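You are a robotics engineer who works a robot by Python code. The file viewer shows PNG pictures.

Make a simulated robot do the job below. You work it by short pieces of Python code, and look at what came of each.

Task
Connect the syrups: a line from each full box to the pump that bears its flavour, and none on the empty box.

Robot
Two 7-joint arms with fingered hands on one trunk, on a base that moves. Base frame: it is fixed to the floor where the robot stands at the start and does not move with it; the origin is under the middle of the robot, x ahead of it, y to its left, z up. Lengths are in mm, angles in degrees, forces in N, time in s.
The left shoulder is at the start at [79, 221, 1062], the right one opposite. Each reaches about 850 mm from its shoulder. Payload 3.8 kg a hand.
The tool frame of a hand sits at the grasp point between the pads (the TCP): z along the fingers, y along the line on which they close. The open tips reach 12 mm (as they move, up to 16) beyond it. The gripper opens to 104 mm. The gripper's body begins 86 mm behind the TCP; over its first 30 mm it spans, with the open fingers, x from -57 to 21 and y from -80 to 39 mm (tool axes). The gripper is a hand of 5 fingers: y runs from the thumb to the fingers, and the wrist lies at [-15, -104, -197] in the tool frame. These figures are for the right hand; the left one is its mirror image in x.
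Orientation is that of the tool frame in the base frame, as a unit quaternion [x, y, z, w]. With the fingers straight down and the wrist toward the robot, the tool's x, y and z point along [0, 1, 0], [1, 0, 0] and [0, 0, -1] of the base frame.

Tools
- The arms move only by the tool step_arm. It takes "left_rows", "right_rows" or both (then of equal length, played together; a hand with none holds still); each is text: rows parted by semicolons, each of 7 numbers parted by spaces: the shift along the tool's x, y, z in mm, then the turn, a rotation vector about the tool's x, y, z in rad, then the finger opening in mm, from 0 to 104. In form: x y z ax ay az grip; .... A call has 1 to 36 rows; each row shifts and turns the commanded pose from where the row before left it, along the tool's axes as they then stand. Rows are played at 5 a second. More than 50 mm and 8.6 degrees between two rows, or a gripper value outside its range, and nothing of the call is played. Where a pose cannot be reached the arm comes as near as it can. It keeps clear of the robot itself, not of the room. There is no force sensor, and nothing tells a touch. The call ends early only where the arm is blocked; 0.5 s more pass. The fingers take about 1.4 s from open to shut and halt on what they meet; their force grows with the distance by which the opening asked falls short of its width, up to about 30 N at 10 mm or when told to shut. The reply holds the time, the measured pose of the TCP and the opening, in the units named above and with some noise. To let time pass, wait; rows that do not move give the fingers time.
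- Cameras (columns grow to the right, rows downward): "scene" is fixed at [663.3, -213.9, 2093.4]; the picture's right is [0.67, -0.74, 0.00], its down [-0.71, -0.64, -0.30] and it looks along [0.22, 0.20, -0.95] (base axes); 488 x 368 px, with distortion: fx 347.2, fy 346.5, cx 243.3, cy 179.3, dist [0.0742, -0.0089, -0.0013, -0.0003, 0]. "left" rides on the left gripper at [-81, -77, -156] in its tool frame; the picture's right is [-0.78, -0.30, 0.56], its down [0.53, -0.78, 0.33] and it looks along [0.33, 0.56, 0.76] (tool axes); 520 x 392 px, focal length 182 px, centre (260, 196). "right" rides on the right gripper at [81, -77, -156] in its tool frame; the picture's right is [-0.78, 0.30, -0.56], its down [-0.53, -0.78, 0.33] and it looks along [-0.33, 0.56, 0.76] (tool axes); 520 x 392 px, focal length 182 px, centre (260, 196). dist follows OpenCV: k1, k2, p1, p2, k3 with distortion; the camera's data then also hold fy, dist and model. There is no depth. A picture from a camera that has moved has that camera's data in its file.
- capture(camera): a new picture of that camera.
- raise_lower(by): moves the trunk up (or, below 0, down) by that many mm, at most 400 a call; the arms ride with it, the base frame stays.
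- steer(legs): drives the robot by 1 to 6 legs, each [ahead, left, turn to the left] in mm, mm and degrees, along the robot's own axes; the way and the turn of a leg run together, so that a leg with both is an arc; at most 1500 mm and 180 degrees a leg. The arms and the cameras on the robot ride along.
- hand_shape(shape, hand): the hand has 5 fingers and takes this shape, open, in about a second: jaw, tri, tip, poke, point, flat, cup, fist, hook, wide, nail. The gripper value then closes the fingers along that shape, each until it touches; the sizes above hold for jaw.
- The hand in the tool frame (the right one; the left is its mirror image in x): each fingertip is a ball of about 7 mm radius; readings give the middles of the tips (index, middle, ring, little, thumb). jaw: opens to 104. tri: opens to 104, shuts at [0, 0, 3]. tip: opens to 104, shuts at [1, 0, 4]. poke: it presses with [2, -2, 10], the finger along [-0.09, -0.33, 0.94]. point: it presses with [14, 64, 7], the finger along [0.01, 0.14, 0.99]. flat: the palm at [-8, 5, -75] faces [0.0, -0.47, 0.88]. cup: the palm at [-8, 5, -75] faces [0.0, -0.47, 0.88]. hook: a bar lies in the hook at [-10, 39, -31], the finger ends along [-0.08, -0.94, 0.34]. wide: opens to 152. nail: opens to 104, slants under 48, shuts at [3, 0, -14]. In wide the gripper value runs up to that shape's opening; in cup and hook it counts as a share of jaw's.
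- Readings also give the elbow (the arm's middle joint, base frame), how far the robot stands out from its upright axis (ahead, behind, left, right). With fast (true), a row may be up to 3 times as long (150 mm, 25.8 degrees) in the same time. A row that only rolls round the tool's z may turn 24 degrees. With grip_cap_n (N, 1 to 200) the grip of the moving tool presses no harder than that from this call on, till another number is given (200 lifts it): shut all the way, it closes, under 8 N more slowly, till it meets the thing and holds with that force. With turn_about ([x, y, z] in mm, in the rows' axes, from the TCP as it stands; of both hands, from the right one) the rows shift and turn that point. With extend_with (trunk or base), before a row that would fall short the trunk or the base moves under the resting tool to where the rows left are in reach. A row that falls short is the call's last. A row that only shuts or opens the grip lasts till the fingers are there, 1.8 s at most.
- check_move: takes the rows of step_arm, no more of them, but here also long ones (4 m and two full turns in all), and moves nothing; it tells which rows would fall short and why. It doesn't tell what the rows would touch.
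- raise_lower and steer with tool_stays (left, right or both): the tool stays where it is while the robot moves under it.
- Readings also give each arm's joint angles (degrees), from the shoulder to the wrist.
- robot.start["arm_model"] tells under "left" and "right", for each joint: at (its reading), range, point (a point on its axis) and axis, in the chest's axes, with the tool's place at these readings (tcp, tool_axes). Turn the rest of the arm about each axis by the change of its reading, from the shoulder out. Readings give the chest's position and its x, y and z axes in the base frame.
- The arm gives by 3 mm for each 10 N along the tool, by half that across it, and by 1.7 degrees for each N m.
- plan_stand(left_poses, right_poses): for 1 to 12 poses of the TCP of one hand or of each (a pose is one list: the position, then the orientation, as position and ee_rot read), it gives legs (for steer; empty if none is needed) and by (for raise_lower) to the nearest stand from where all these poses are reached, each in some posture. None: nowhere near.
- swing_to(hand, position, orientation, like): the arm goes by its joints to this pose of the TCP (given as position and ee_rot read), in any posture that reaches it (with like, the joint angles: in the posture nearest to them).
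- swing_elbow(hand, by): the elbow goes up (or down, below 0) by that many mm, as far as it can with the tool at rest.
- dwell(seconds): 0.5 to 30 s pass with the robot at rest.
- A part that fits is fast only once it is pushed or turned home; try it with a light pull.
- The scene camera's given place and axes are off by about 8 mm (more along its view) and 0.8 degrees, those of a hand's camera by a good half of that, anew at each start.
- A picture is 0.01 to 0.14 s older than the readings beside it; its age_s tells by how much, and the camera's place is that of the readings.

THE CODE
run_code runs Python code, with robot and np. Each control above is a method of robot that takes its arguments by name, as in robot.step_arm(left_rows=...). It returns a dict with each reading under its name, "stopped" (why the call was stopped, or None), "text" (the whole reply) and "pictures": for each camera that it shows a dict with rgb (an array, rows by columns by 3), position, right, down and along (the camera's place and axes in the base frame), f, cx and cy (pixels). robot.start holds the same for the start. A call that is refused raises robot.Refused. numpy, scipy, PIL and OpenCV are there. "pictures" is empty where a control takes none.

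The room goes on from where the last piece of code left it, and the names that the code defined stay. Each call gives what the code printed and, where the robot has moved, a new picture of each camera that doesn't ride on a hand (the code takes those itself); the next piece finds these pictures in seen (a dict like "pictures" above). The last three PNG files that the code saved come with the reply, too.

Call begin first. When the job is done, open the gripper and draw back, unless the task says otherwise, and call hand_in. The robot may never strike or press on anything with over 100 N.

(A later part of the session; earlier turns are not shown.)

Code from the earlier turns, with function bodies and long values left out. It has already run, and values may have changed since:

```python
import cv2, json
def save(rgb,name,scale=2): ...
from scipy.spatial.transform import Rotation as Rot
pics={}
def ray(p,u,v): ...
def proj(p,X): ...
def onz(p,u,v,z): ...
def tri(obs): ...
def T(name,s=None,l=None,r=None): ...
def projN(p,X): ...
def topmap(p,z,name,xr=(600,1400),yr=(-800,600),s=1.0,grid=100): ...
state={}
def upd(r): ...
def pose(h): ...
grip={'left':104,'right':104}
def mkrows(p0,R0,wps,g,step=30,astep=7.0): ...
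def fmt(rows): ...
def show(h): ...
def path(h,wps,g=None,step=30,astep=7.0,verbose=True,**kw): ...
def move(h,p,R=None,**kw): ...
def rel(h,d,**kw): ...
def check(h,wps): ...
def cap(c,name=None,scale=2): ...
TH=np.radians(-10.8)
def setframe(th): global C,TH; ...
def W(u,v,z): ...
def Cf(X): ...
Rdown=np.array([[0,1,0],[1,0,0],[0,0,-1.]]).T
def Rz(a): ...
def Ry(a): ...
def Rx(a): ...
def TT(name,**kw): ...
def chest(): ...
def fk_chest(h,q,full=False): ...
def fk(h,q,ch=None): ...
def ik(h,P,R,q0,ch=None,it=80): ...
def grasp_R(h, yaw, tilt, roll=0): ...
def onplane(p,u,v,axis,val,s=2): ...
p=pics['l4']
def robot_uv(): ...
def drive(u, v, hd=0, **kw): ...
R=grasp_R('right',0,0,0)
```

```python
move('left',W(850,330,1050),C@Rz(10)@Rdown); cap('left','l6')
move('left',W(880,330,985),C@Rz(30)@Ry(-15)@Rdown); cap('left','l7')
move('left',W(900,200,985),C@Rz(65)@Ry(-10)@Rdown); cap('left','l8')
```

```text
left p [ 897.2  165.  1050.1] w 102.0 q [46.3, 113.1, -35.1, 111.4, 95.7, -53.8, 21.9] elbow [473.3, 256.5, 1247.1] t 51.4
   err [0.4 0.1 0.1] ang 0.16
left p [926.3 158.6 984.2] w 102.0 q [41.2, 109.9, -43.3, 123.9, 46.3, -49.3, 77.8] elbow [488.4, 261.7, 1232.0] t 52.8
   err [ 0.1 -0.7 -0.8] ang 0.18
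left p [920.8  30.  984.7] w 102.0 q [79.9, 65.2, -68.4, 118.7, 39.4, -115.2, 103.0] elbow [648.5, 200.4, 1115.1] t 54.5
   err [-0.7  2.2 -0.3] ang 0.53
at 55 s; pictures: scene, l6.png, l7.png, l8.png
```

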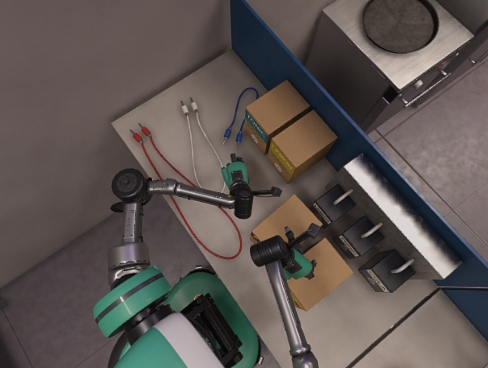

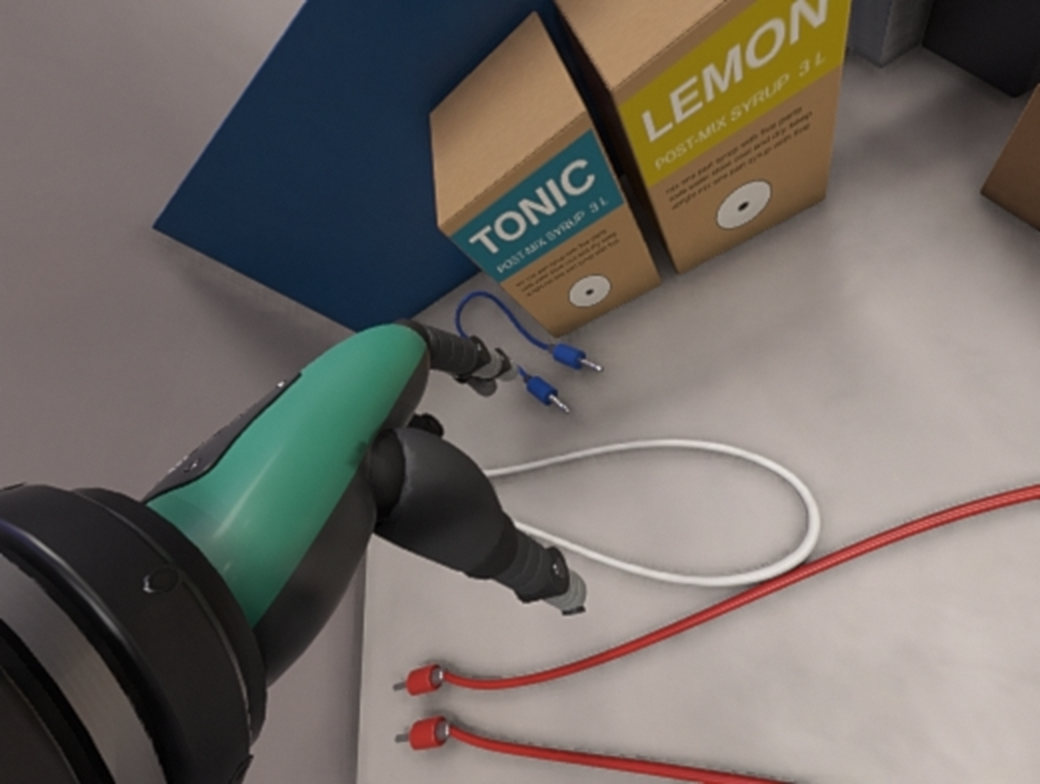

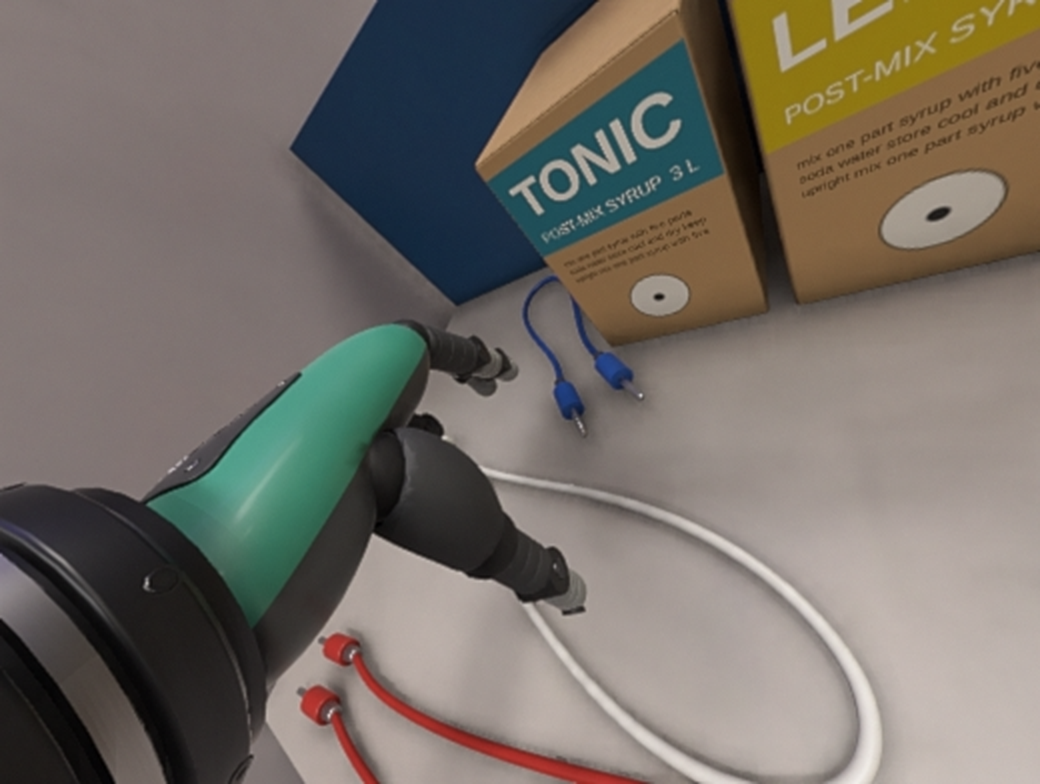

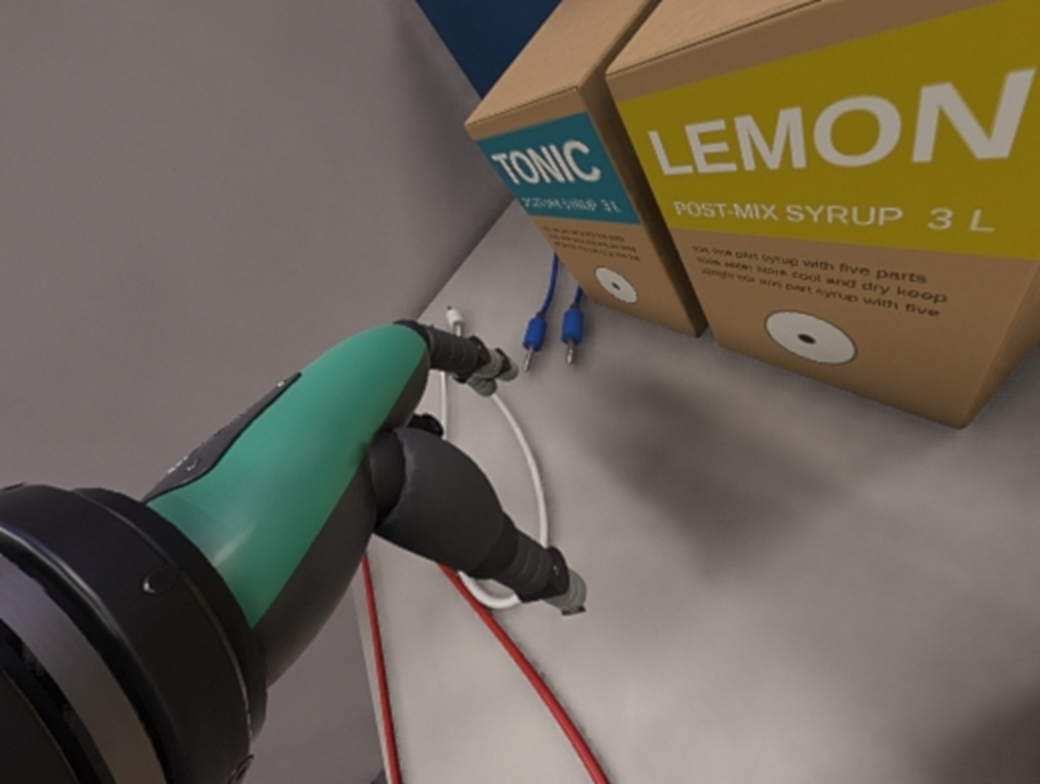

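```python
from scipy.optimize import least_squares
def px(u,v,s=2): return np.array([(u+0.5)/s-0.5,(v+0.5)/s-0.5])
def hole_refine(p,uv,r=2.6):
    g=cv2.cvtColor(np.ascontiguousarray(p['rgb']).astype(np.uint8),cv2.COLOR_RGB2GRAY).astype(float)
    uv=np.array(uv,float)
    for it in range(6):
        ys,xs=np.mgrid[int(uv[1])-8:int(uv[1])+9,int(uv[0])-8:int(uv[0])+9]
        ys=np.clip(ys,0,g.shape[0]-1); xs=np.clip(xs,0,g.shape[1]-1)
        d=np.hypot(xs-uv[0],ys-uv[1]); m=np.clip(r+0.5-d,0,1)
        G=g[ys,xs]; bg=np.percentile(G[d<r+1],75)
        w=np.clip(bg-G-3,0,None)*m
        if w.sum()==0: break
        uv=np.array([(w*xs).sum(),(w*ys).sum()])/w.sum()
    return uv
OBS={}
def add(name,sig=0.7,hole=False,**kw):
    for k,val in kw.items():
        uv=px(val[0],val[1],3 if k.startswith('s') else 2)
        if hole: 
            uv2=hole_refine(pics[k],uv,val[2] if len(val)>2 else 2.3)
            if np.linalg.norm(uv2-uv)>1.2: print('big refine',name,k,uv2-uv)
            uv=uv2
        OBS.setdefault(name,{})[k]=(uv,sig)
add('tonic',0.25,True,l0=(578,101),r0=(499,135),l5=(457,421),l6=(589,292),l7=(658,297,3),l8=(616,286))
add('lemon',0.25,True,l0=(660,34),r0=(556,201),l1=(469,303),l4=(371,694),l6=(743,205,3.5),l7=(938,213,7),l8=(806,339,5),r7=(260,665))
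add('cola',0.25,True,r1=(257,210),l1=(603,320),l2=(664,414),l3=(550,373),l5=(747,308))
add('empty',0.25,True,r1=(365,296),l1=(704,260),l2=(798,355),l3=(604,279),l5=(868,198))
add('eBR',r1=(504,180),r2=(366,387),r3=(381,326),l1=(652,72),l2=(738,125),r4=(406,386),r5=(446,314),r6=(413,315),r7=(472,257))
add('eBL',r1=(424,105),r2=(194,288),r3=(287,201),l1=(566,148),l2=(625,214),r4=(226,343),r5=(267,336),r7=(411,391),l5=(647,103),l3=(429,247))
add('eFR',r1=(451,263),r2=(186,654),r3=(102,449),l1=(741,124),l2=(896,217),r4=(367,632),r5=(531,515),r6=(576,426),l3=(574,150))
add('eFL',r1=(341,173),l1=(630,217),l2=(727,326),r4=(103,654),r5=(375,621),l5=(838,121))
add('cBR',r1=(405,77),r2=(158,233),r3=(288,163),l1=(540,162),l2=(591,226),r4=(171,302),r5=(183,313),r6=(240,494),r7=(367,423),l5=(609,131),l3=(409,269))
add('cBL',r3=(181,28),l1=(476,227),l2=(508,299),r7=(298,601),l5=(541,230))
add('cFL',r1=(180,33),l1=(520,289),l2=(573,404),r7=(549,675),l5=(683,281))
add('cFR',r1=(330,148),l1=(605,222),l2=(685,321),r5=(318,611),l5=(786,141),r4=(60,609))
add('wallTL',l0=(312,75),l1=(197,339),l2=(180,401),l6=(152,228),l7=(290,148))
add('tonicTFL',l6=(438,226),l7=(475,165),l8=(465,124),r0=(523,4))
add('wallTR',r1=(931,450),r4=(899,402),r5=(800,167))
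add('cardTL',r1=(729,297),r5=(650,169),l4=(283,181))
add('cardBL',r5=(591,302),r6=(463,169),r7=(545,73),r3=(583,634),l4=(379,270))
add('ccorner',l3=(808,110),l4=(526,233),r4=(503,728),r7=(741,277),r1=(491,504))
CAL={'l':np.zeros(6),'r':np.zeros(6)}
def calp(p,x):
    # x: camera-frame shift (mm) and turn (deg)
    Rc=np.array([p['right'],p['down'],p['along']]).T
    U,_,Vt=np.linalg.svd(Rc); Rc=U@Vt
    R2=Rc@Rot.from_rotvec(np.radians(x[3:6])).as_matrix()
    q=dict(p); q['position']=np.array(p['position'])+Rc@x[:3]; q['right'],q['down'],q['along']=R2.T
    return q
def bundle(verbose=True):
    global PTS
    names=list(OBS); views=sorted({k for n in names for k in OBS[n]})
    X0=[tri([(pics[k],*o[0]) for k,o in OBS[n].items()])[0] for n in names]
    def unpack(x):
        cal={'l':x[0:6],'r':x[6:12]}; P=x[12:12+3*len(names)].reshape(-1,3); V=x[12+3*len(names):].reshape(-1,6)
        return cal,P,V
    def res(x,det=False):
        cal,P,V=unpack(x); r=[]; D=[]
        pc={k:calp(pics[k],cal[k[0]]+V[i]) for i,k in enumerate(views)}
        for n,X in zip(names,P):
            for k,(uv,s) in OBS[n].items():
                e=proj(pc[k],X)-uv; r+=list(e/s); D.append((n,k,e))
        if det: return D
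        r+=list(x[:12]/np.tile([4,4,4,.5,.5,.5],2))
        r+=list((V/np.array([.5,.5,.5,.1,.1,.1])).ravel())
        return np.array(r)
    x0=np.r_[CAL['l'],CAL['r'],np.ravel(X0),np.zeros(6*len(views))]
    s=least_squares(res,x0,loss='soft_l1')
    cal,P,V=unpack(s.x); CAL.update(cal); PTS=dict(zip(names,P))
    cov=np.linalg.inv(s.jac.T@s.jac); sd=np.sqrt(np.diag(cov))
    with np.printoptions(precision=2):
        print('cal',cal,'sd',sd[:12]); print('view rms',np.sqrt((V**2).mean(0)))
        if verbose:
            for i,n in enumerate(names): print(n,Cf(PTS[n]),sd[12+3*i:15+3*i])
        D=res(s.x,True); print('rms px',np.sqrt(np.mean([e@e for _,_,e in D])))
        print([(n,k,e) for n,k,e in D if np.linalg.norm(e)>1.2])
bundle()
```

```text
cal {'l': array([ 0.16, -0.39,  8.38, -0.18,  0.34, -0.35]), 'r': array([-4.75, -0.49,  1.18, -0.17,  0.19, -0.12])} sd [1.43 1.29 1.4  0.11 0.14 0.11 1.27 0.89 1.53 0.1  0.15 0.11]
view rms [0.16 0.17 0.23 0.05 0.06 0.06]
tonic [1041.4   298.17  922.64] [1.02 0.76 1.99]
lemon [1041.49  158.28  922.65] [0.92 0.59 1.97]
cola [815.11 -41.41 923.39] [0.83 0.66 2.27]
empty [ 799.76 -185.68  922.92] [0.85 0.77 2.23]
eBR [ 974.12 -247.   1066.54] [0.88 0.81 2.19]
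eBL [ 974.41 -124.88 1066.29] [0.84 0.62 2.09]
eFR [ 801.24 -247.83 1064.95] [0.69 0.66 2.12]
eFL [ 800.61 -125.27 1062.74] [0.7  0.67 2.08]
cBR [ 993.53  -90.79 1066.62] [0.73 0.62 2.05]
cBL [ 985.28   32.7  1065.57] [1.25 0.91 2.28]
cFL [ 812.46   18.46 1065.17] [0.89 1.12 2.43]
cFR [ 821.08 -103.51 1063.41] [0.74 0.68 2.3 ]
wallTL [1220.69  687.25 1176.27] [5.34 3.59 2.3 ]
tonicTFL [1044.46  359.32 1066.31] [1.79 1.22 1.99]
wallTR [ 1225.92 -1481.43  1172.77] [ 5.13 20.08  4.95]
cardTL [1164.48 -709.85 1091.21] [4.7  9.34 4.65]
cardBL [1044.05 -702.54  888.85] [1.95 5.59 4.96]
ccorner [ 654.75 -475.58  872.48] [1.54 2.54 3.65]
rms px 3.3233172869313443
[('eBR', 'l1', array([-1.54,  0.08])), ('eBR', 'r4', array([-0.29,  1.22])), ('eBL', 'r3', array([ 1.41, -0.28])), ('eFR', 'r1', array([ 1.02, -2.1 ])), ('cBR', 'r2', array([0.65, 1.64])), ('cBR', 'r5', array([-1.41,  0.14])), ('cFL', 'l1', array([-0.57,  1.83])), ('cFL', 'r7', array([ 0.08, -1.35])), ('cFL', 'l5', array([-0.24, -1.86])), ('cFR', 'l1', array([-1.19, -0.75])), ('cFR', 'l2', array([1.07, 1.55])), ('cardTL', 'l4', array([-6.81, 33.35])), ('ccorner', 'r7', array([-0.62,  1.53]))]
at 55 s; pictures: none, as the robot has not moved
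```

```python
del OBS['cardTL']
bundle(False)
def cp(name): 
    p=pics[name]
    return calp(p,CAL[name[0]]) if name[0] in 'lr' else p
def TT(name,**kw):
    obs=[(cp(k),*px(u,v,3 if k.startswith('s') else 2)) for k,(u,v) in kw.items()]
    X,e=tri(obs); print(name,'uvz',Cf(X),e); return Cf(X)
path('left',[(W(830,230,1080),C@Rz(20)@Rdown),(W(720,170,1060),C@Rz(-25)@Rdown)])
RB=grasp_R('right',0.2,0,0)
move('right',W(897,-187,1130),RB)
upd(robot.hand_shape(shape='wide',hand='right'))
move('right',W(897,-187,1080),RB,g=136)
print(state['right_fingertips'])
cap('right','r8'); cap('left','l9')
```

```text
cal {'l': array([-0.05, -0.38,  8.25, -0.18,  0.38, -0.33]), 'r': array([-4.72, -0.52,  1.16, -0.16,  0.2 , -0.16])} sd [1.43 1.28 1.41 0.11 0.14 0.1  1.27 0.89 1.54 0.1  0.15 0.11]
view rms [0.16 0.16 0.23 0.05 0.06 0.05]
rms px 0.7224605914369572
[('eBR', 'l1', array([-1.61,  0.09])), ('eBR', 'r4', array([-0.29,  1.23])), ('eBL', 'r3', array([ 1.41, -0.31])), ('eFR', 'r1', array([ 1.06, -2.02])), ('cBR', 'r2', array([0.64, 1.61])), ('cBR', 'r5', array([-1.31,  0.12])), ('cFL', 'l1', array([-0.56,  1.89])), ('cFL', 'r7', array([ 0.05, -1.22])), ('cFL', 'l5', array([-0.2 , -1.76])), ('cFR', 'l1', array([-1.17, -0.74])), ('cFR', 'l2', array([1.11, 1.55])), ('ccorner', 'l4', array([-1.34, -0.12])), ('ccorner', 'r7', array([-0.62,  1.53]))]
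left p [ 738.6   31.7 1062. ] w 102.0 q [97.0, 120.2, -64.7, 142.1, 110.4, -67.8, -0.3] elbow [391.9, 266.6, 1169.7] t 57.8
   err [-0.5 -0.4  2. ] ang 0.38
right p [ 847.5 -354.7 1127.1] w 102.8 q [139.2, -0.9, -118.4, 68.8, -62.8, 114.7, -38.2] elbow [608.5, -465.4, 1334.6] t 59.2
   err [ 1.4 -2.9 -2.9] ang 0.35
right p [ 845.1 -355.1 1080.6] w 139.0 q [137.4, 0.3, -120.5, 75.3, -62.5, 108.9, -33.2] elbow [611.7, -473.7, 1325.3] t 61.0
   err [-1.  -3.3  0.6] ang 0.27
[[6.7, 74.0, -7.4], [-10.1, 74.6, -7.5], [-27.0, 75.7, -9.1], [-43.6, 72.1, -30.9], [0.0, -76.1, -8.1]]
at 61 s; pictures: scene, r8.png, l9.png
```

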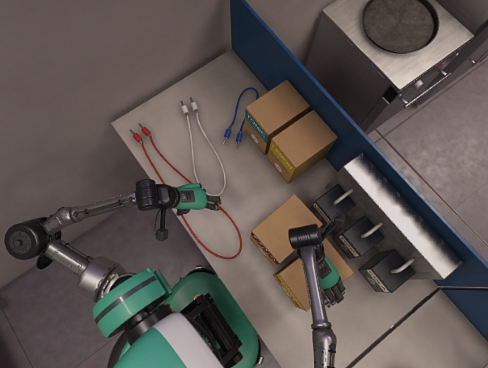

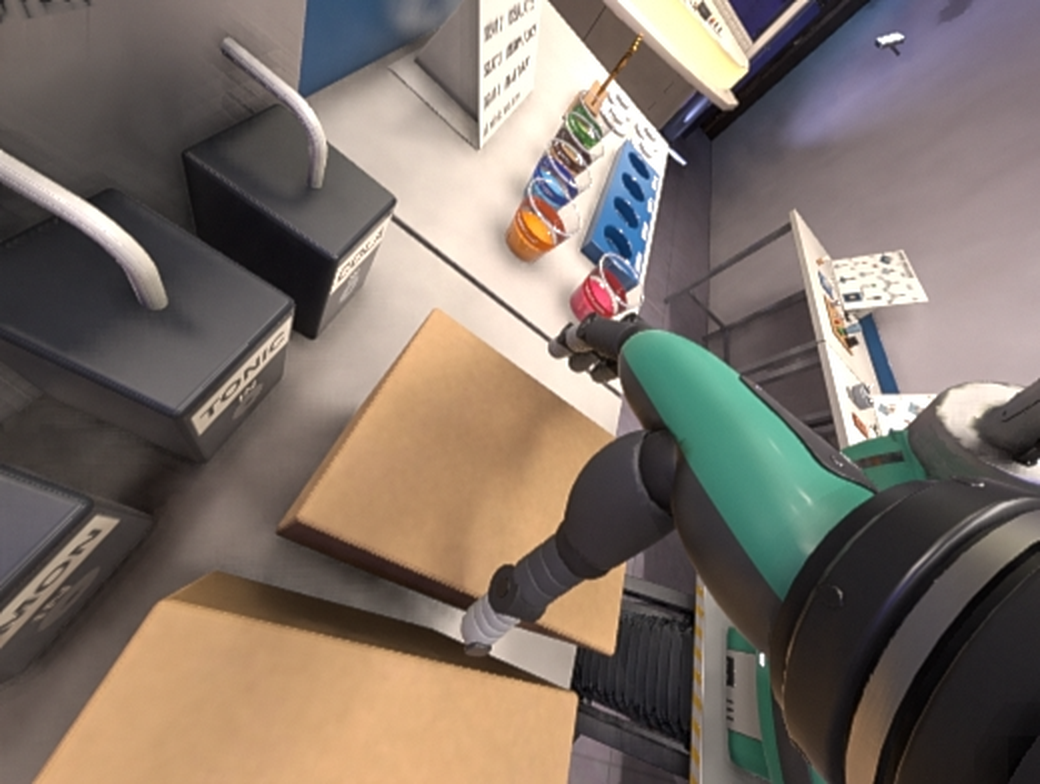

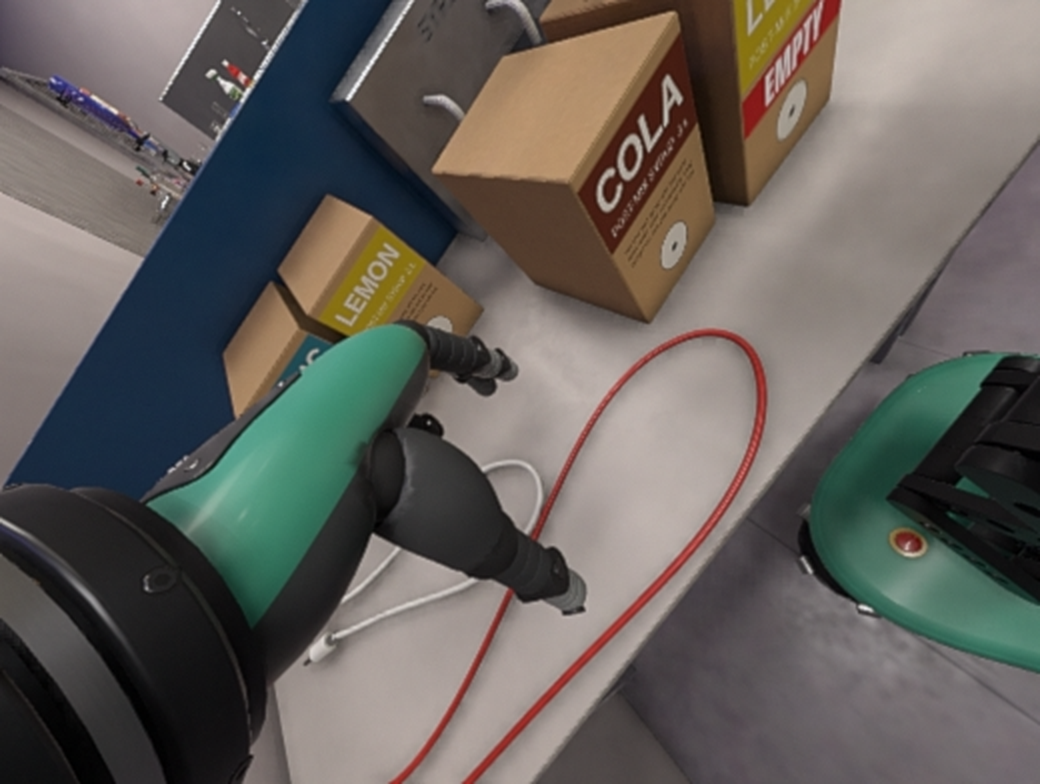

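```python
def rd(h):
    p,R=pose(h); P,Rf,_,_=fk(h,state[h+'_joint angles'])
    print(Cf(p),np.round(np.degrees(Rot.from_matrix(RB.T@R).as_rotvec()),2).tolist(),'fk',Cf(P),state['time_s'])
rd('right')
for row in ['0 0 0 0 0 0 136','0 0 0 0 0 0 136','0 0 -2 0 0 0 136','0 0 2 0 0 0 136','0 0 -10 0 0 0 136','0 0 10 0 0 0 136','10 0 0 0 0 0 136','-10 0 0 0 0 0 136']:
    upd(robot.step_arm(right_rows=row)); rd('right')
upd(robot.dwell(seconds=1)); rd('right')
cap('right'); rd('right')
```

```text
[ 896.7 -190.5 1080.6] [0.24, 0.09, 0.07] fk [ 894.4 -189.  1080.1] 61.0
[ 896.6 -190.3 1081. ] [0.23, -0.02, 0.07] fk [ 894.3 -188.8 1080.4] 61.7
[ 896.6 -190.3 1080.9] [0.23, -0.02, 0.07] fk [ 894.4 -188.8 1080.4] 62.1
[ 893.5 -189.9 1082.9] [0.23, -0.02, 0.07] fk [ 893.9 -188.3 1083.4] 62.6
[ 894.9 -188.2 1081.9] [0.23, -0.02, 0.07] fk [ 894.  -188.2 1081.8] 63.1
[ 895.3 -186.9 1091.6] [0.24, 0.09, 0.07] fk [ 894.2 -187.  1091.7] 63.8
[ 896.  -187.5 1082.7] [0.24, 0.09, 0.07] fk [ 895.3 -187.6 1081.9] 64.4
[ 905.7 -187.8 1082.5] [0.23, -0.02, 0.07] fk [ 905.4 -186.3 1081.5] 65.0
[ 896.5 -189.1 1082.2] [0.24, 0.09, -0.05] fk [ 895.9 -188.4 1081.9] 65.8
[ 896.5 -189.  1082. ] [0.23, -0.02, -0.05] fk [ 896.2 -188.5 1081.5] 66.8
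[ 896.5 -189.  1082. ] [0.23, -0.02, -0.05] fk [ 896.2 -188.5 1081.5] 66.8
at 67 s; pictures: scene
```

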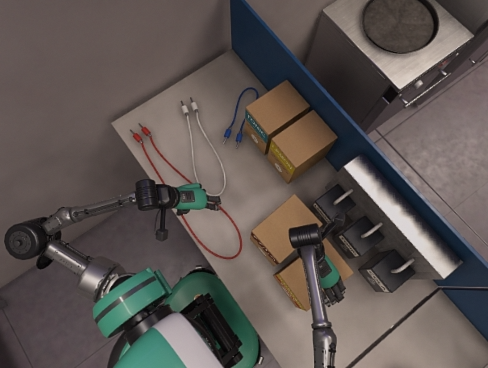

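```python
def raw(h):
    return np.array(state[h+'_position'],float), Rot.from_quat(state[h+'_ee_rot']).as_matrix()
def meas(h):
    p,R=raw(h); P,Rf,_,_=fk(h,state[h+'_joint angles'])
    return 0.6*p+0.4*P, R
EST={}
def reset(h=None):
    for hh in ([h] if h else ['left','right']):
        p,R=meas(hh); EST[hh]=[p,R,0.8**2]
reset()
def pose(h): return EST[h][0].copy(),EST[h][1].copy()
def path(h,wps,g=None,step=30,astep=7.0,verbose=True,contact=False,**kw):
    if g is not None: grip[h]=g
    p0,R0=pose(h)
    rows=mkrows(p0,R0,wps,grip[h],step,astep)
    grip[h]=rows[-1][6]
    ok=True
    for i in range(0,len(rows),36):
        r=upd(robot.step_arm(**{h+'_rows':fmt(rows[i:i+36])},**kw))
        if r.get('stopped') or 'short' in r['text']: print(r['text'][:600]); ok=False; break
    Rt=[w[1] for w in wps if w[1] is not None]; Rt=Rt[-1] if Rt else R0
    pt=np.array(wps[-1][0],float); pm,Rm=meas(h)
    e=pm-pt; ea=Rot.from_matrix(Rm@Rt.T).as_rotvec()
    dist=sum(np.linalg.norm(x[:3]) for x in rows)
    if not ok or (np.linalg.norm(e)>6 and not contact): reset(h); print('   RESET estimate')
    elif contact: EST[h]=[pt,Rt,EST[h][2]]
    else:
        V=EST[h][2]+0.15**2+(0.003*dist)**2; k=V/(V+0.8**2)
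        EST[h]=[pt+k*e,Rot.from_rotvec(0.5*ea).as_matrix()@Rt,V*(1-k)]
    if verbose:
        print(h,'uvz',Cf(pm),'err',Cf(e),'ang',np.degrees(Cf(ea)),'w',state[h+'_width'],'q',np.round(state[h+'_joint angles']).astype(int).tolist(),'elb',Cf(state[h+'_elbow']).round().astype(int).tolist(),'t',state['time_s'])
    return r
def setgrip(h,g,wait=0,**kw):
    grip[h]=g
    r=upd(robot.step_arm(**{h+'_rows':'; '.join([f'0 0 0 0 0 0 {g}']*(1+wait))},**kw))
    print(h,'width',state[h+'_width'],'tips',state[h+'_fingertips']); return r
def cap(c,name=None,scale=2,filt=True):
    r=upd(robot.capture(camera=c)); p=dict(r['pictures'][c])
    if c!='scene':
        pr,Rr=raw(c); pe,Re=pose(c)
        if filt and np.linalg.norm(pe-pr)<4.5:
            p['position']=np.array(p['position'])+(pe-pr); p['tool']=(pe,Rr)
        else: p['tool']=(pr,Rr)
    if name:
        pics[name]=p
        if scale: save(p['rgb'],name+'.png',scale)
    return p
_drive=drive
def drive(*a,**k):
    r=_drive(*a,**k); reset(); return r
move('right',W(897,-186.5,1058),RB,step=10,g=134)
cap('right','r9')
move('right',W(897,-186.5,1040),RB,step=8)
print(state['right_fingertips'])
cap('right','r10')
```

```text
right uvz [ 897.3 -185.  1058.4] err [0.3 1.5 0.4] ang [-0.1 -0.4  0. ] w 134.1 q [135, -1, -121, 76, -64, 107, -31] elb [698, -347, 1317] t 67.7
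right uvz [ 897.6 -185.5 1045.2] err [0.6 1.  5.2] ang [ 0.5 -0.1 -0.2] w 134.1 q [134, 0, -121, 76, -64, 106, -30] elb [701, -350, 1310] t 68.8
[[6.1, 76.5, -7.5], [-10.7, 73.3, -5.9], [-27.6, 75.6, -9.0], [-44.2, 71.5, -30.4], [-0.7, -73.8, -6.3]]
at 69 s; pictures: scene, r9.png, r10.png
```

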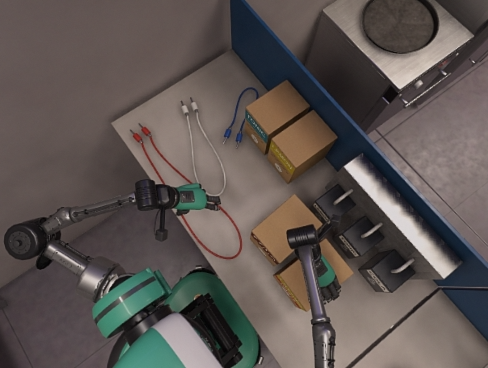

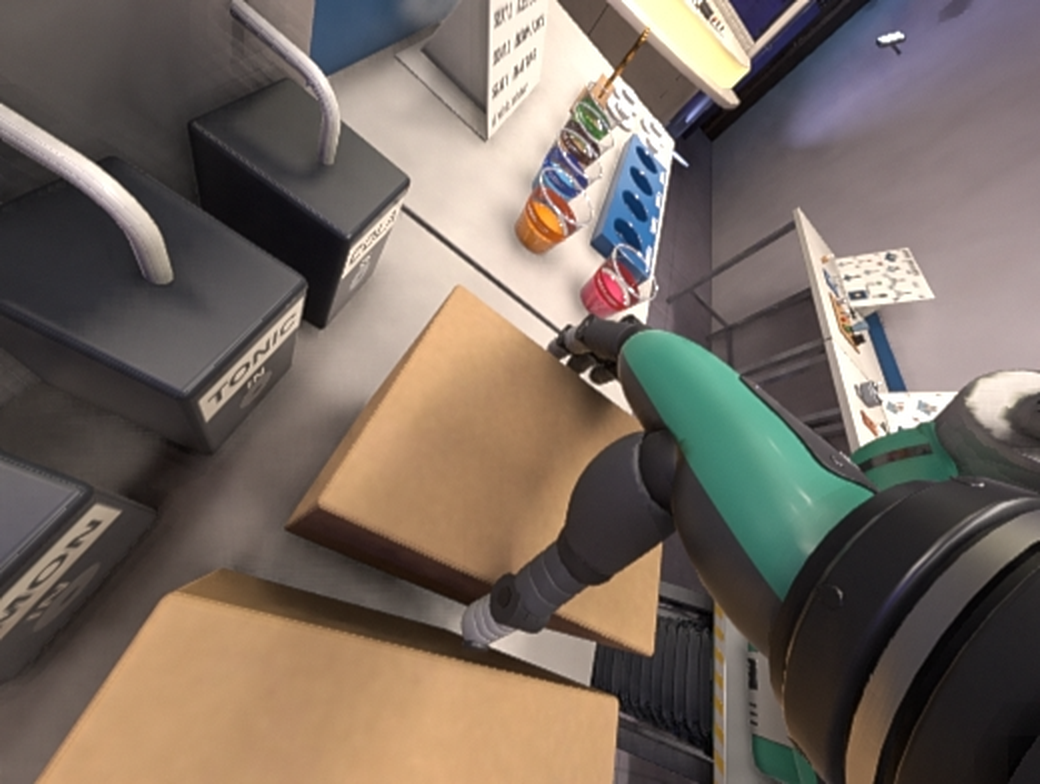

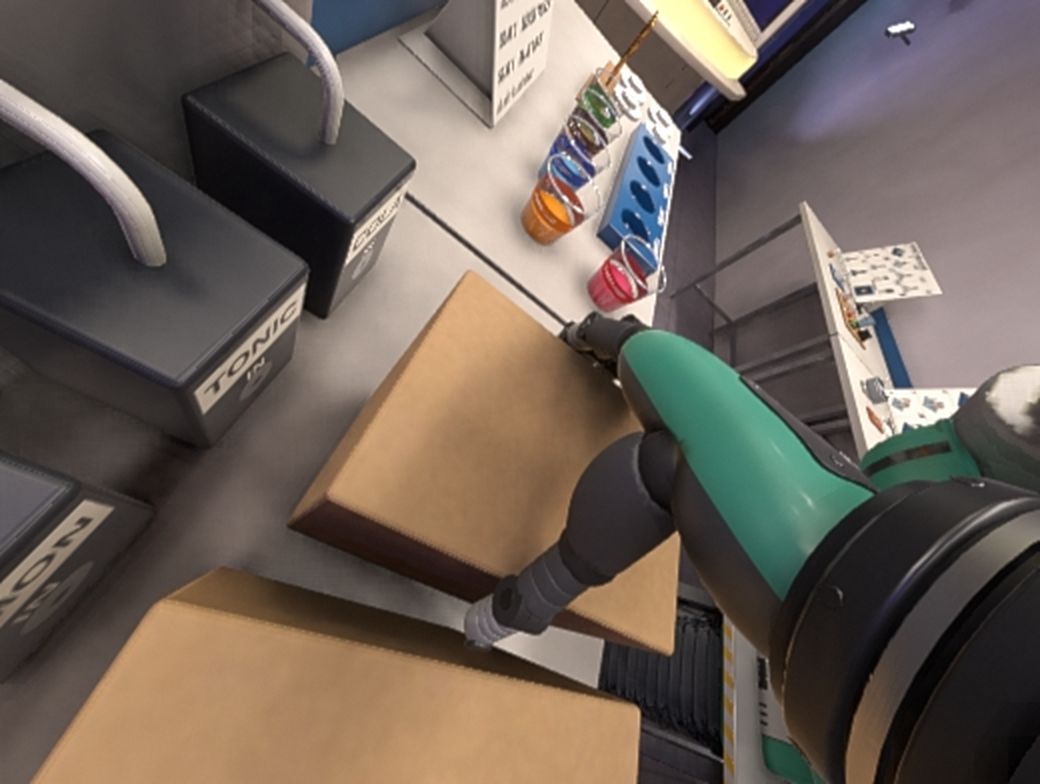

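```python
EST['right'][0]=W(897,-186,1040.3); EST['right'][1]=RB
move('right',W(897,-186,1047),RB,step=8,contact=True)
setgrip('right',105,wait=2,grip_cap_n=20)
cap('right','r11')
move('right',W(897,-186,1057),RB,step=4,contact=True)
cap('right','r12'); cap('left','l10')
```

```text
right uvz [ 896.9 -184.4 1047.2] err [-0.1  1.6  0.2] ang [ 0.1  0.1 -0.1] w 134.4 q [134, 0, -121, 76, -64, 107, -31] elb [702, -348, 1311] t 69.5
right width 129.1 tips [[6.2, 72.1, -6.5], [-10.9, 68.3, -3.3], [-27.2, 68.4, -4.9], [-42.6, 64.7, -25.0], [0.3, -68.9, -5.6]]
right uvz [ 895.  -185.7 1055. ] err [-2.   0.3 -2. ] ang [-0.1  0.2 -0.1] w 124.9 q [136, -1, -122, 76, -63, 107, -32] elb [698, -349, 1318] t 71.7
at 72 s; pictures: scene, r11.png, r12.png, l10.png
```

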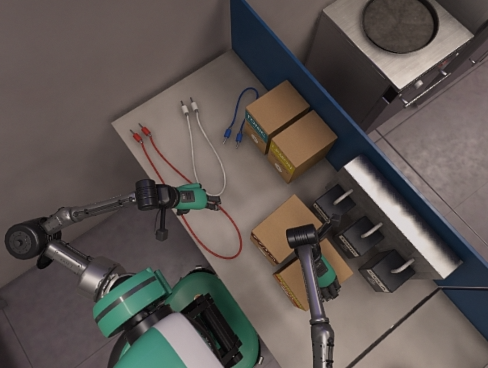

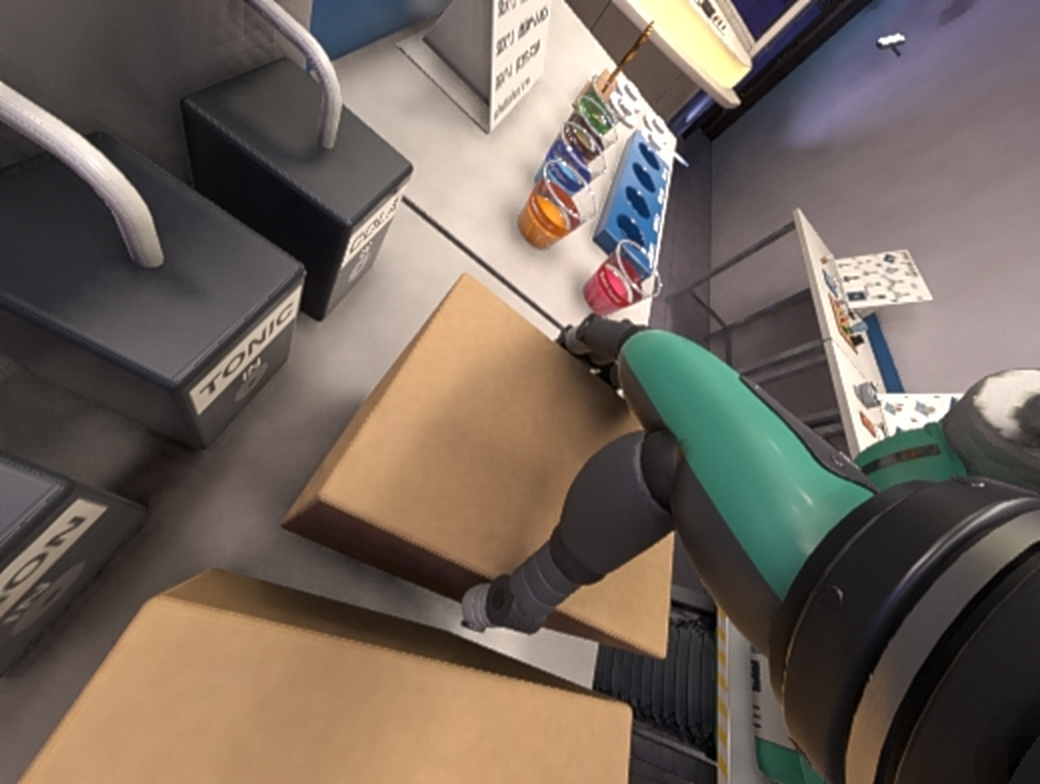

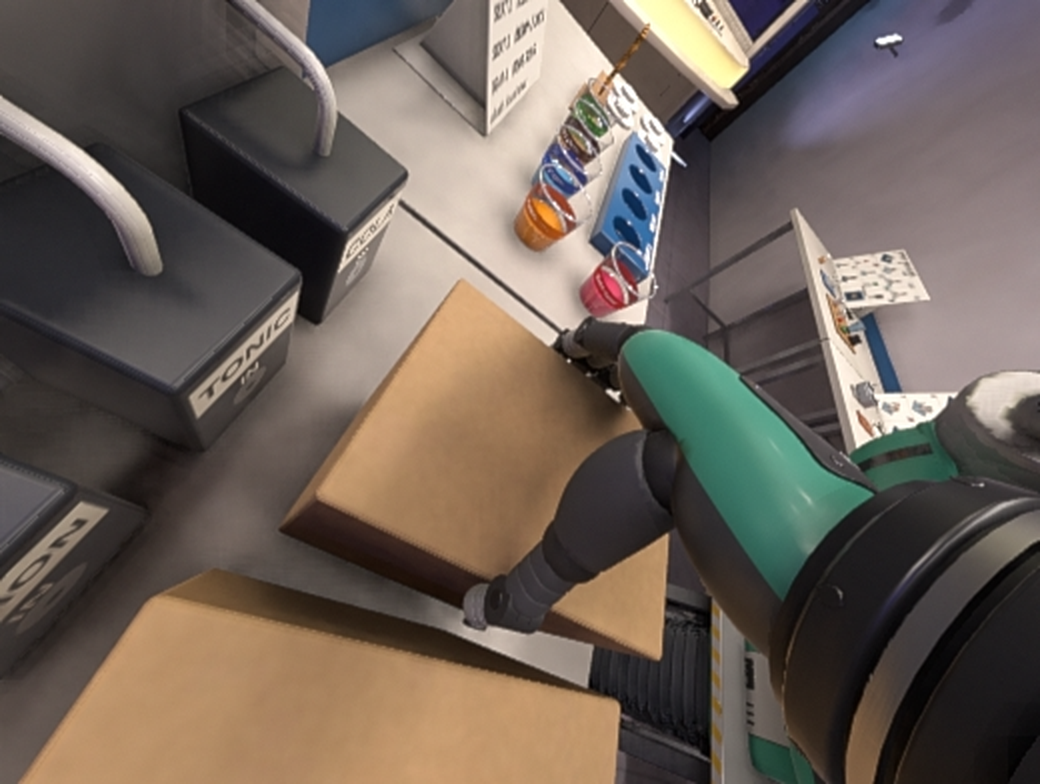

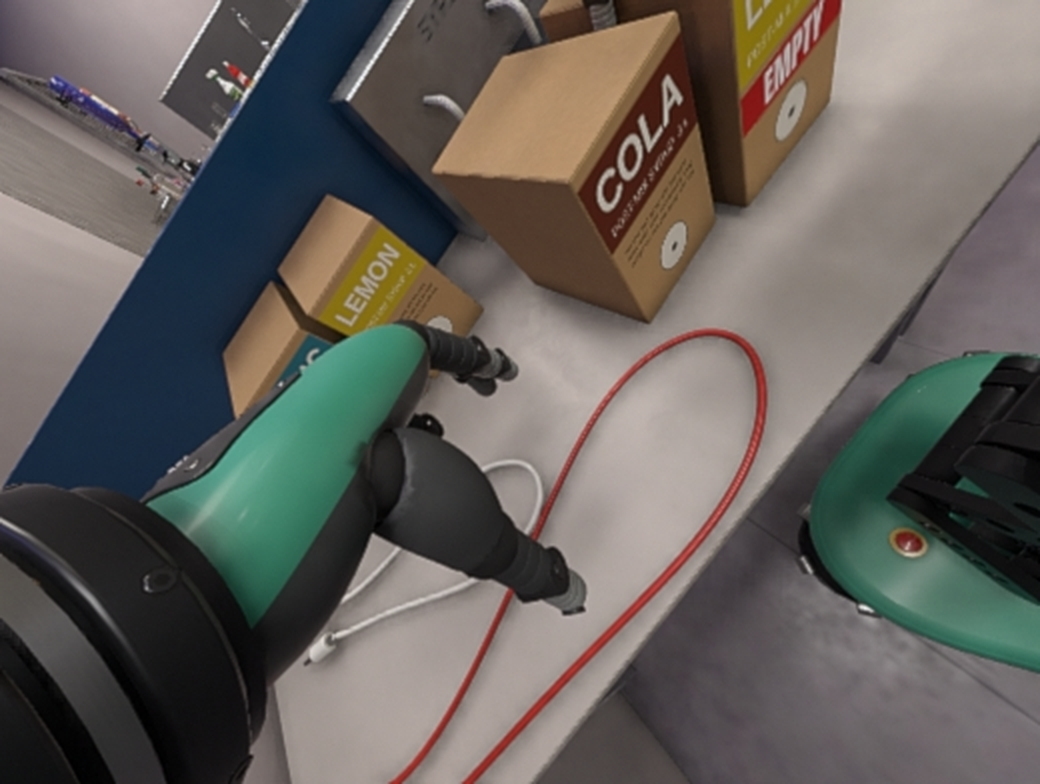

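```python
move('right',W(897,-186,1054),RB,step=4,contact=True)
move('right',W(872,-190,1054),RB,step=5,contact=True)
print(state['right_fingertips'])
cap('right','r13'); cap('left','l11')
```

```text
right uvz [ 896.1 -186.6 1054.3] err [-0.9 -0.6  0.3] ang [-0.2  0.2 -0.2] w 123.6 q [135, -1, -122, 76, -63, 107, -32] elb [697, -348, 1317] t 72.4
right uvz [ 871.1 -191.4 1054.2] err [-0.9 -1.4  0.2] ang [-0.4  0.1  0.2] w 121.7 q [138, 2, -121, 83, -62, 106, -28] elb [691, -358, 1329] t 73.9
[[6.6, 67.9, -3.0], [-9.8, 66.1, 0.1], [-26.2, 66.8, -4.3], [-43.6, 60.5, -22.1], [1.0, -66.2, -2.1]]
at 74 s; pictures: scene, r13.png, l11.png
```

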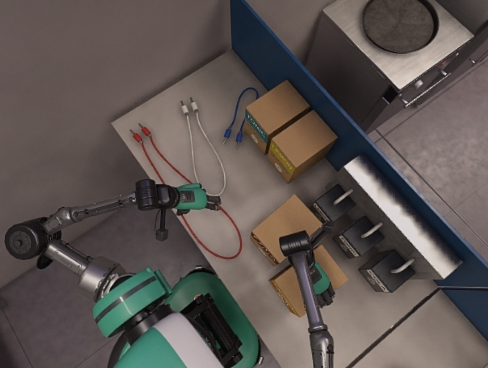

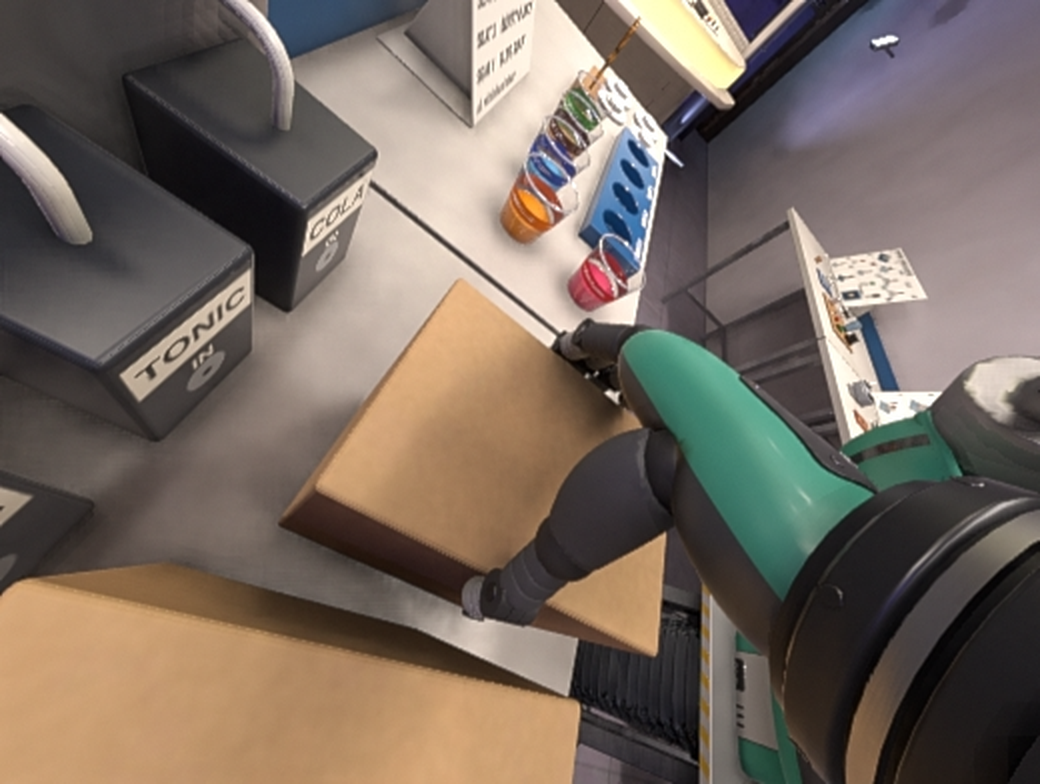

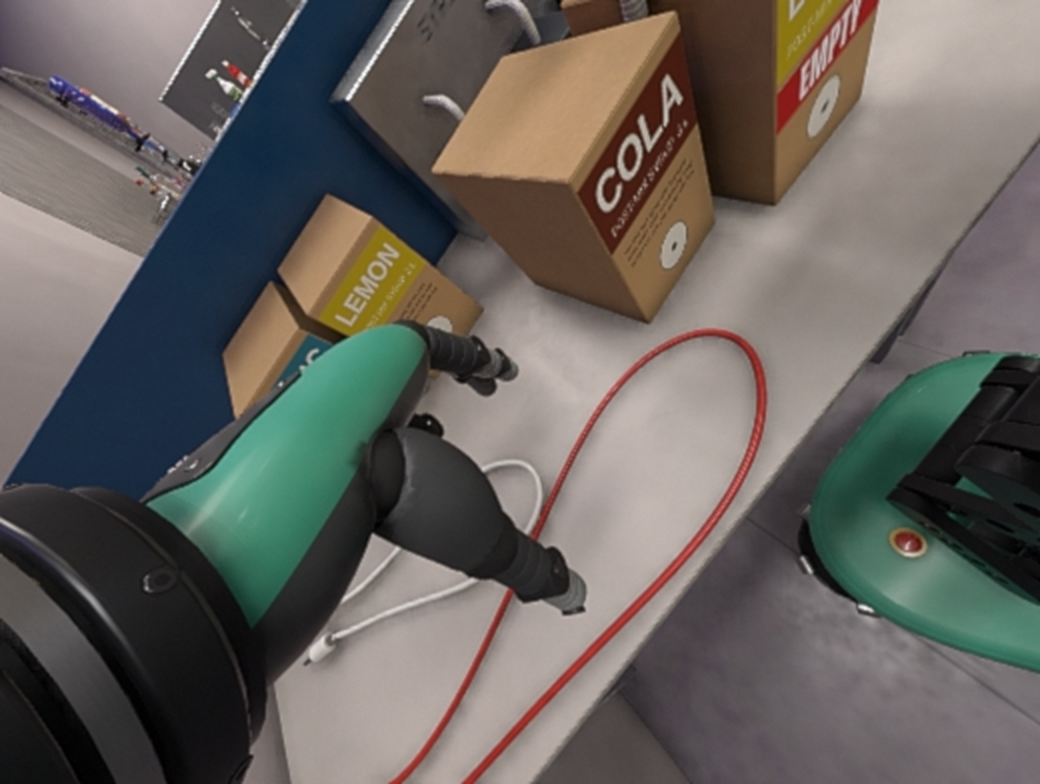

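```python
move('right',W(790,-285,1054),RB,step=7,contact=True)
cap('right','r14'); cap('left','l12')
setgrip('right',145,wait=1)
move('right',W(790,-285,1110),RB,step=15)
cap('right','r15')
```

```text
right uvz [ 789.9 -288.2 1054.8] err [-0.1 -3.2  0.8] ang [-0.   0.1 -0.1] w 121.7 q [148, 23, -122, 115, -61, 103, -20] elb [646, -469, 1356] t 77.9
right width 144.8 tips [[5.9, 79.3, -11.0], [-10.7, 79.7, -10.2], [-27.4, 80.3, -13.7], [-45.2, 74.6, -35.3], [0.1, -80.2, -11.7]]
right uvz [ 788.9 -286.5 1109.3] err [-1.1 -1.5 -0.7] ang [-0.1  0.2  0. ] w 144.4 q [153, 24, -120, 110, -58, 109, -24] elb [628, -467, 1372] t 80.6
at 81 s; pictures: scene, r14.png, l12.png, r15.png
```

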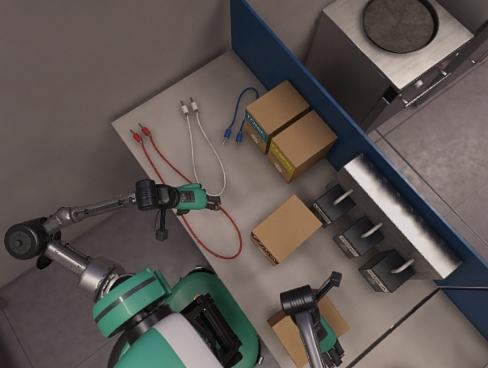

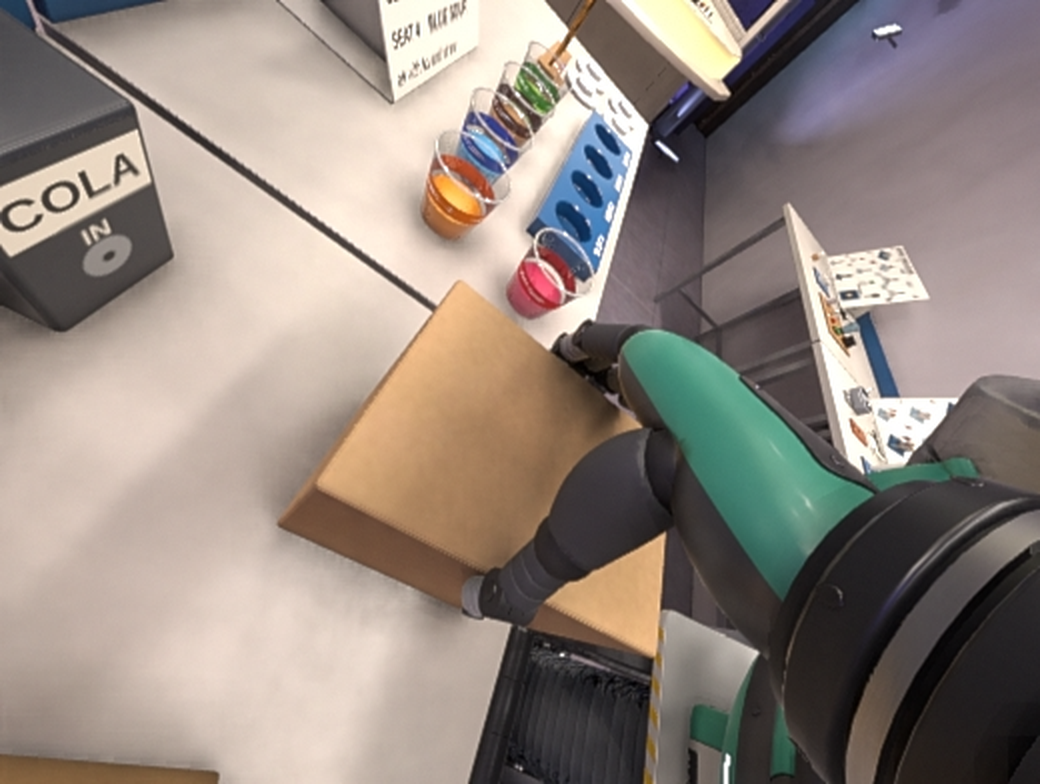

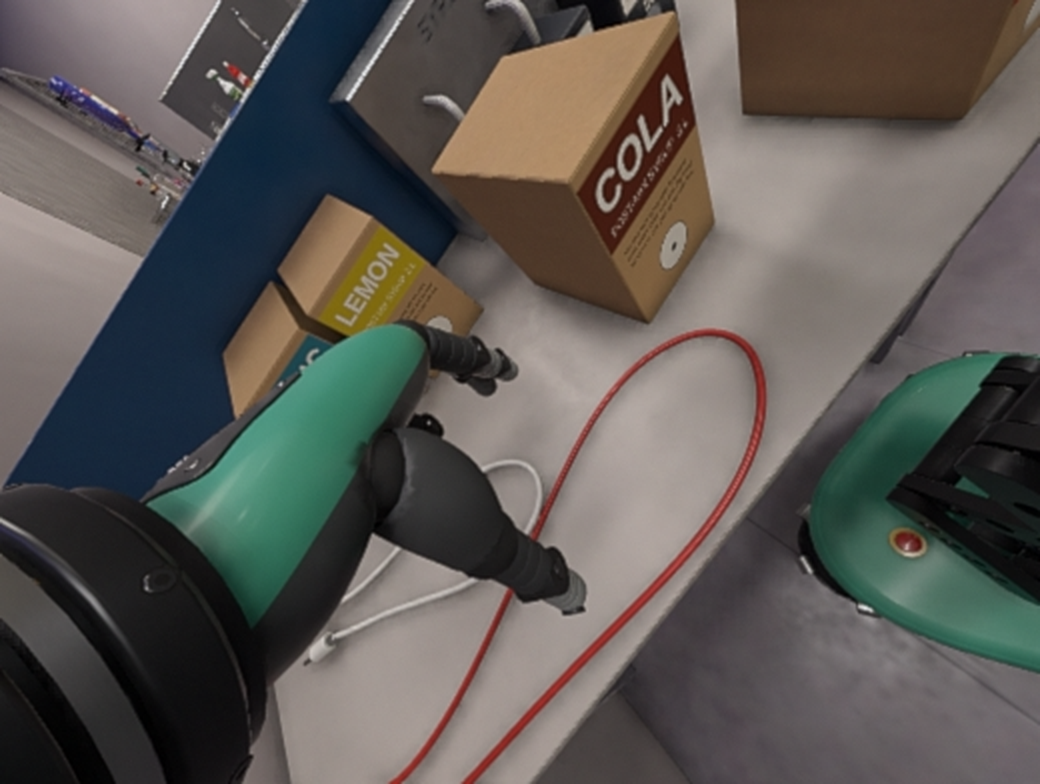

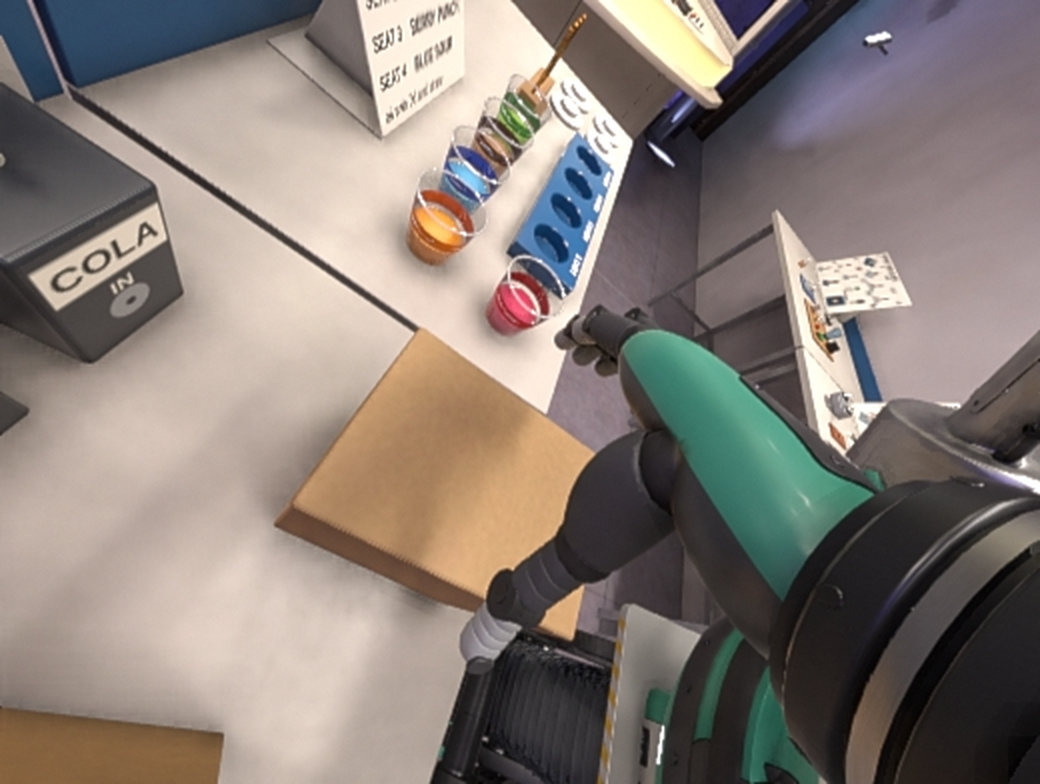

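```python
move('right',W(790,-240,1125),RB,step=20)
drive(415,-10,0)
RC=grasp_R('right',4.45,0,0)
print(Cf(pose('right')[0]),Cf(pose('left')[0]))
r=check('right',[(W(911,-35.2,1110),RC),(W(911,-35.2,1050),RC),(W(785,-70,1050),RC)])
move('right',W(911,-35.2,1090),RC,step=20,g=138)
cap('right','r16')
```

```text
right uvz [ 790.5 -240.7 1123.8] err [ 0.5 -0.7 -1.2] ang [-0.2  0.1 -0.2] w 144.4 q [151, 16, -116, 103, -54, 111, -23] elb [640, -429, 1375] t 81.7
robot [413.4 -13.1   0. ] out [414.0, 351.0, 555.0, 345.0]
[ 795.  -104.4 1125.1] [ 725.   305.6 1063.2]
every row is in reach
right fingertips at the last pose, as now bent (base frame): [[756.0, -292.0, 1061.0], [739.0, -291.0, 1060.0], [723.0, -289.0, 1063.0], [705.0, -282.0, 1085.0], [767.0, -133.0, 1062.0]]
   RESET estimate
right uvz [ 911.   -28.8 1089.8] err [-0.   6.4 -0.2] ang [-0.1  0.2 -0.1] w 137.1 q [134, -3, -117, 69, -67, 112, -38] elb [703, -196, 1316] t 85.2
at 85 s; pictures: scene, r16.png
```

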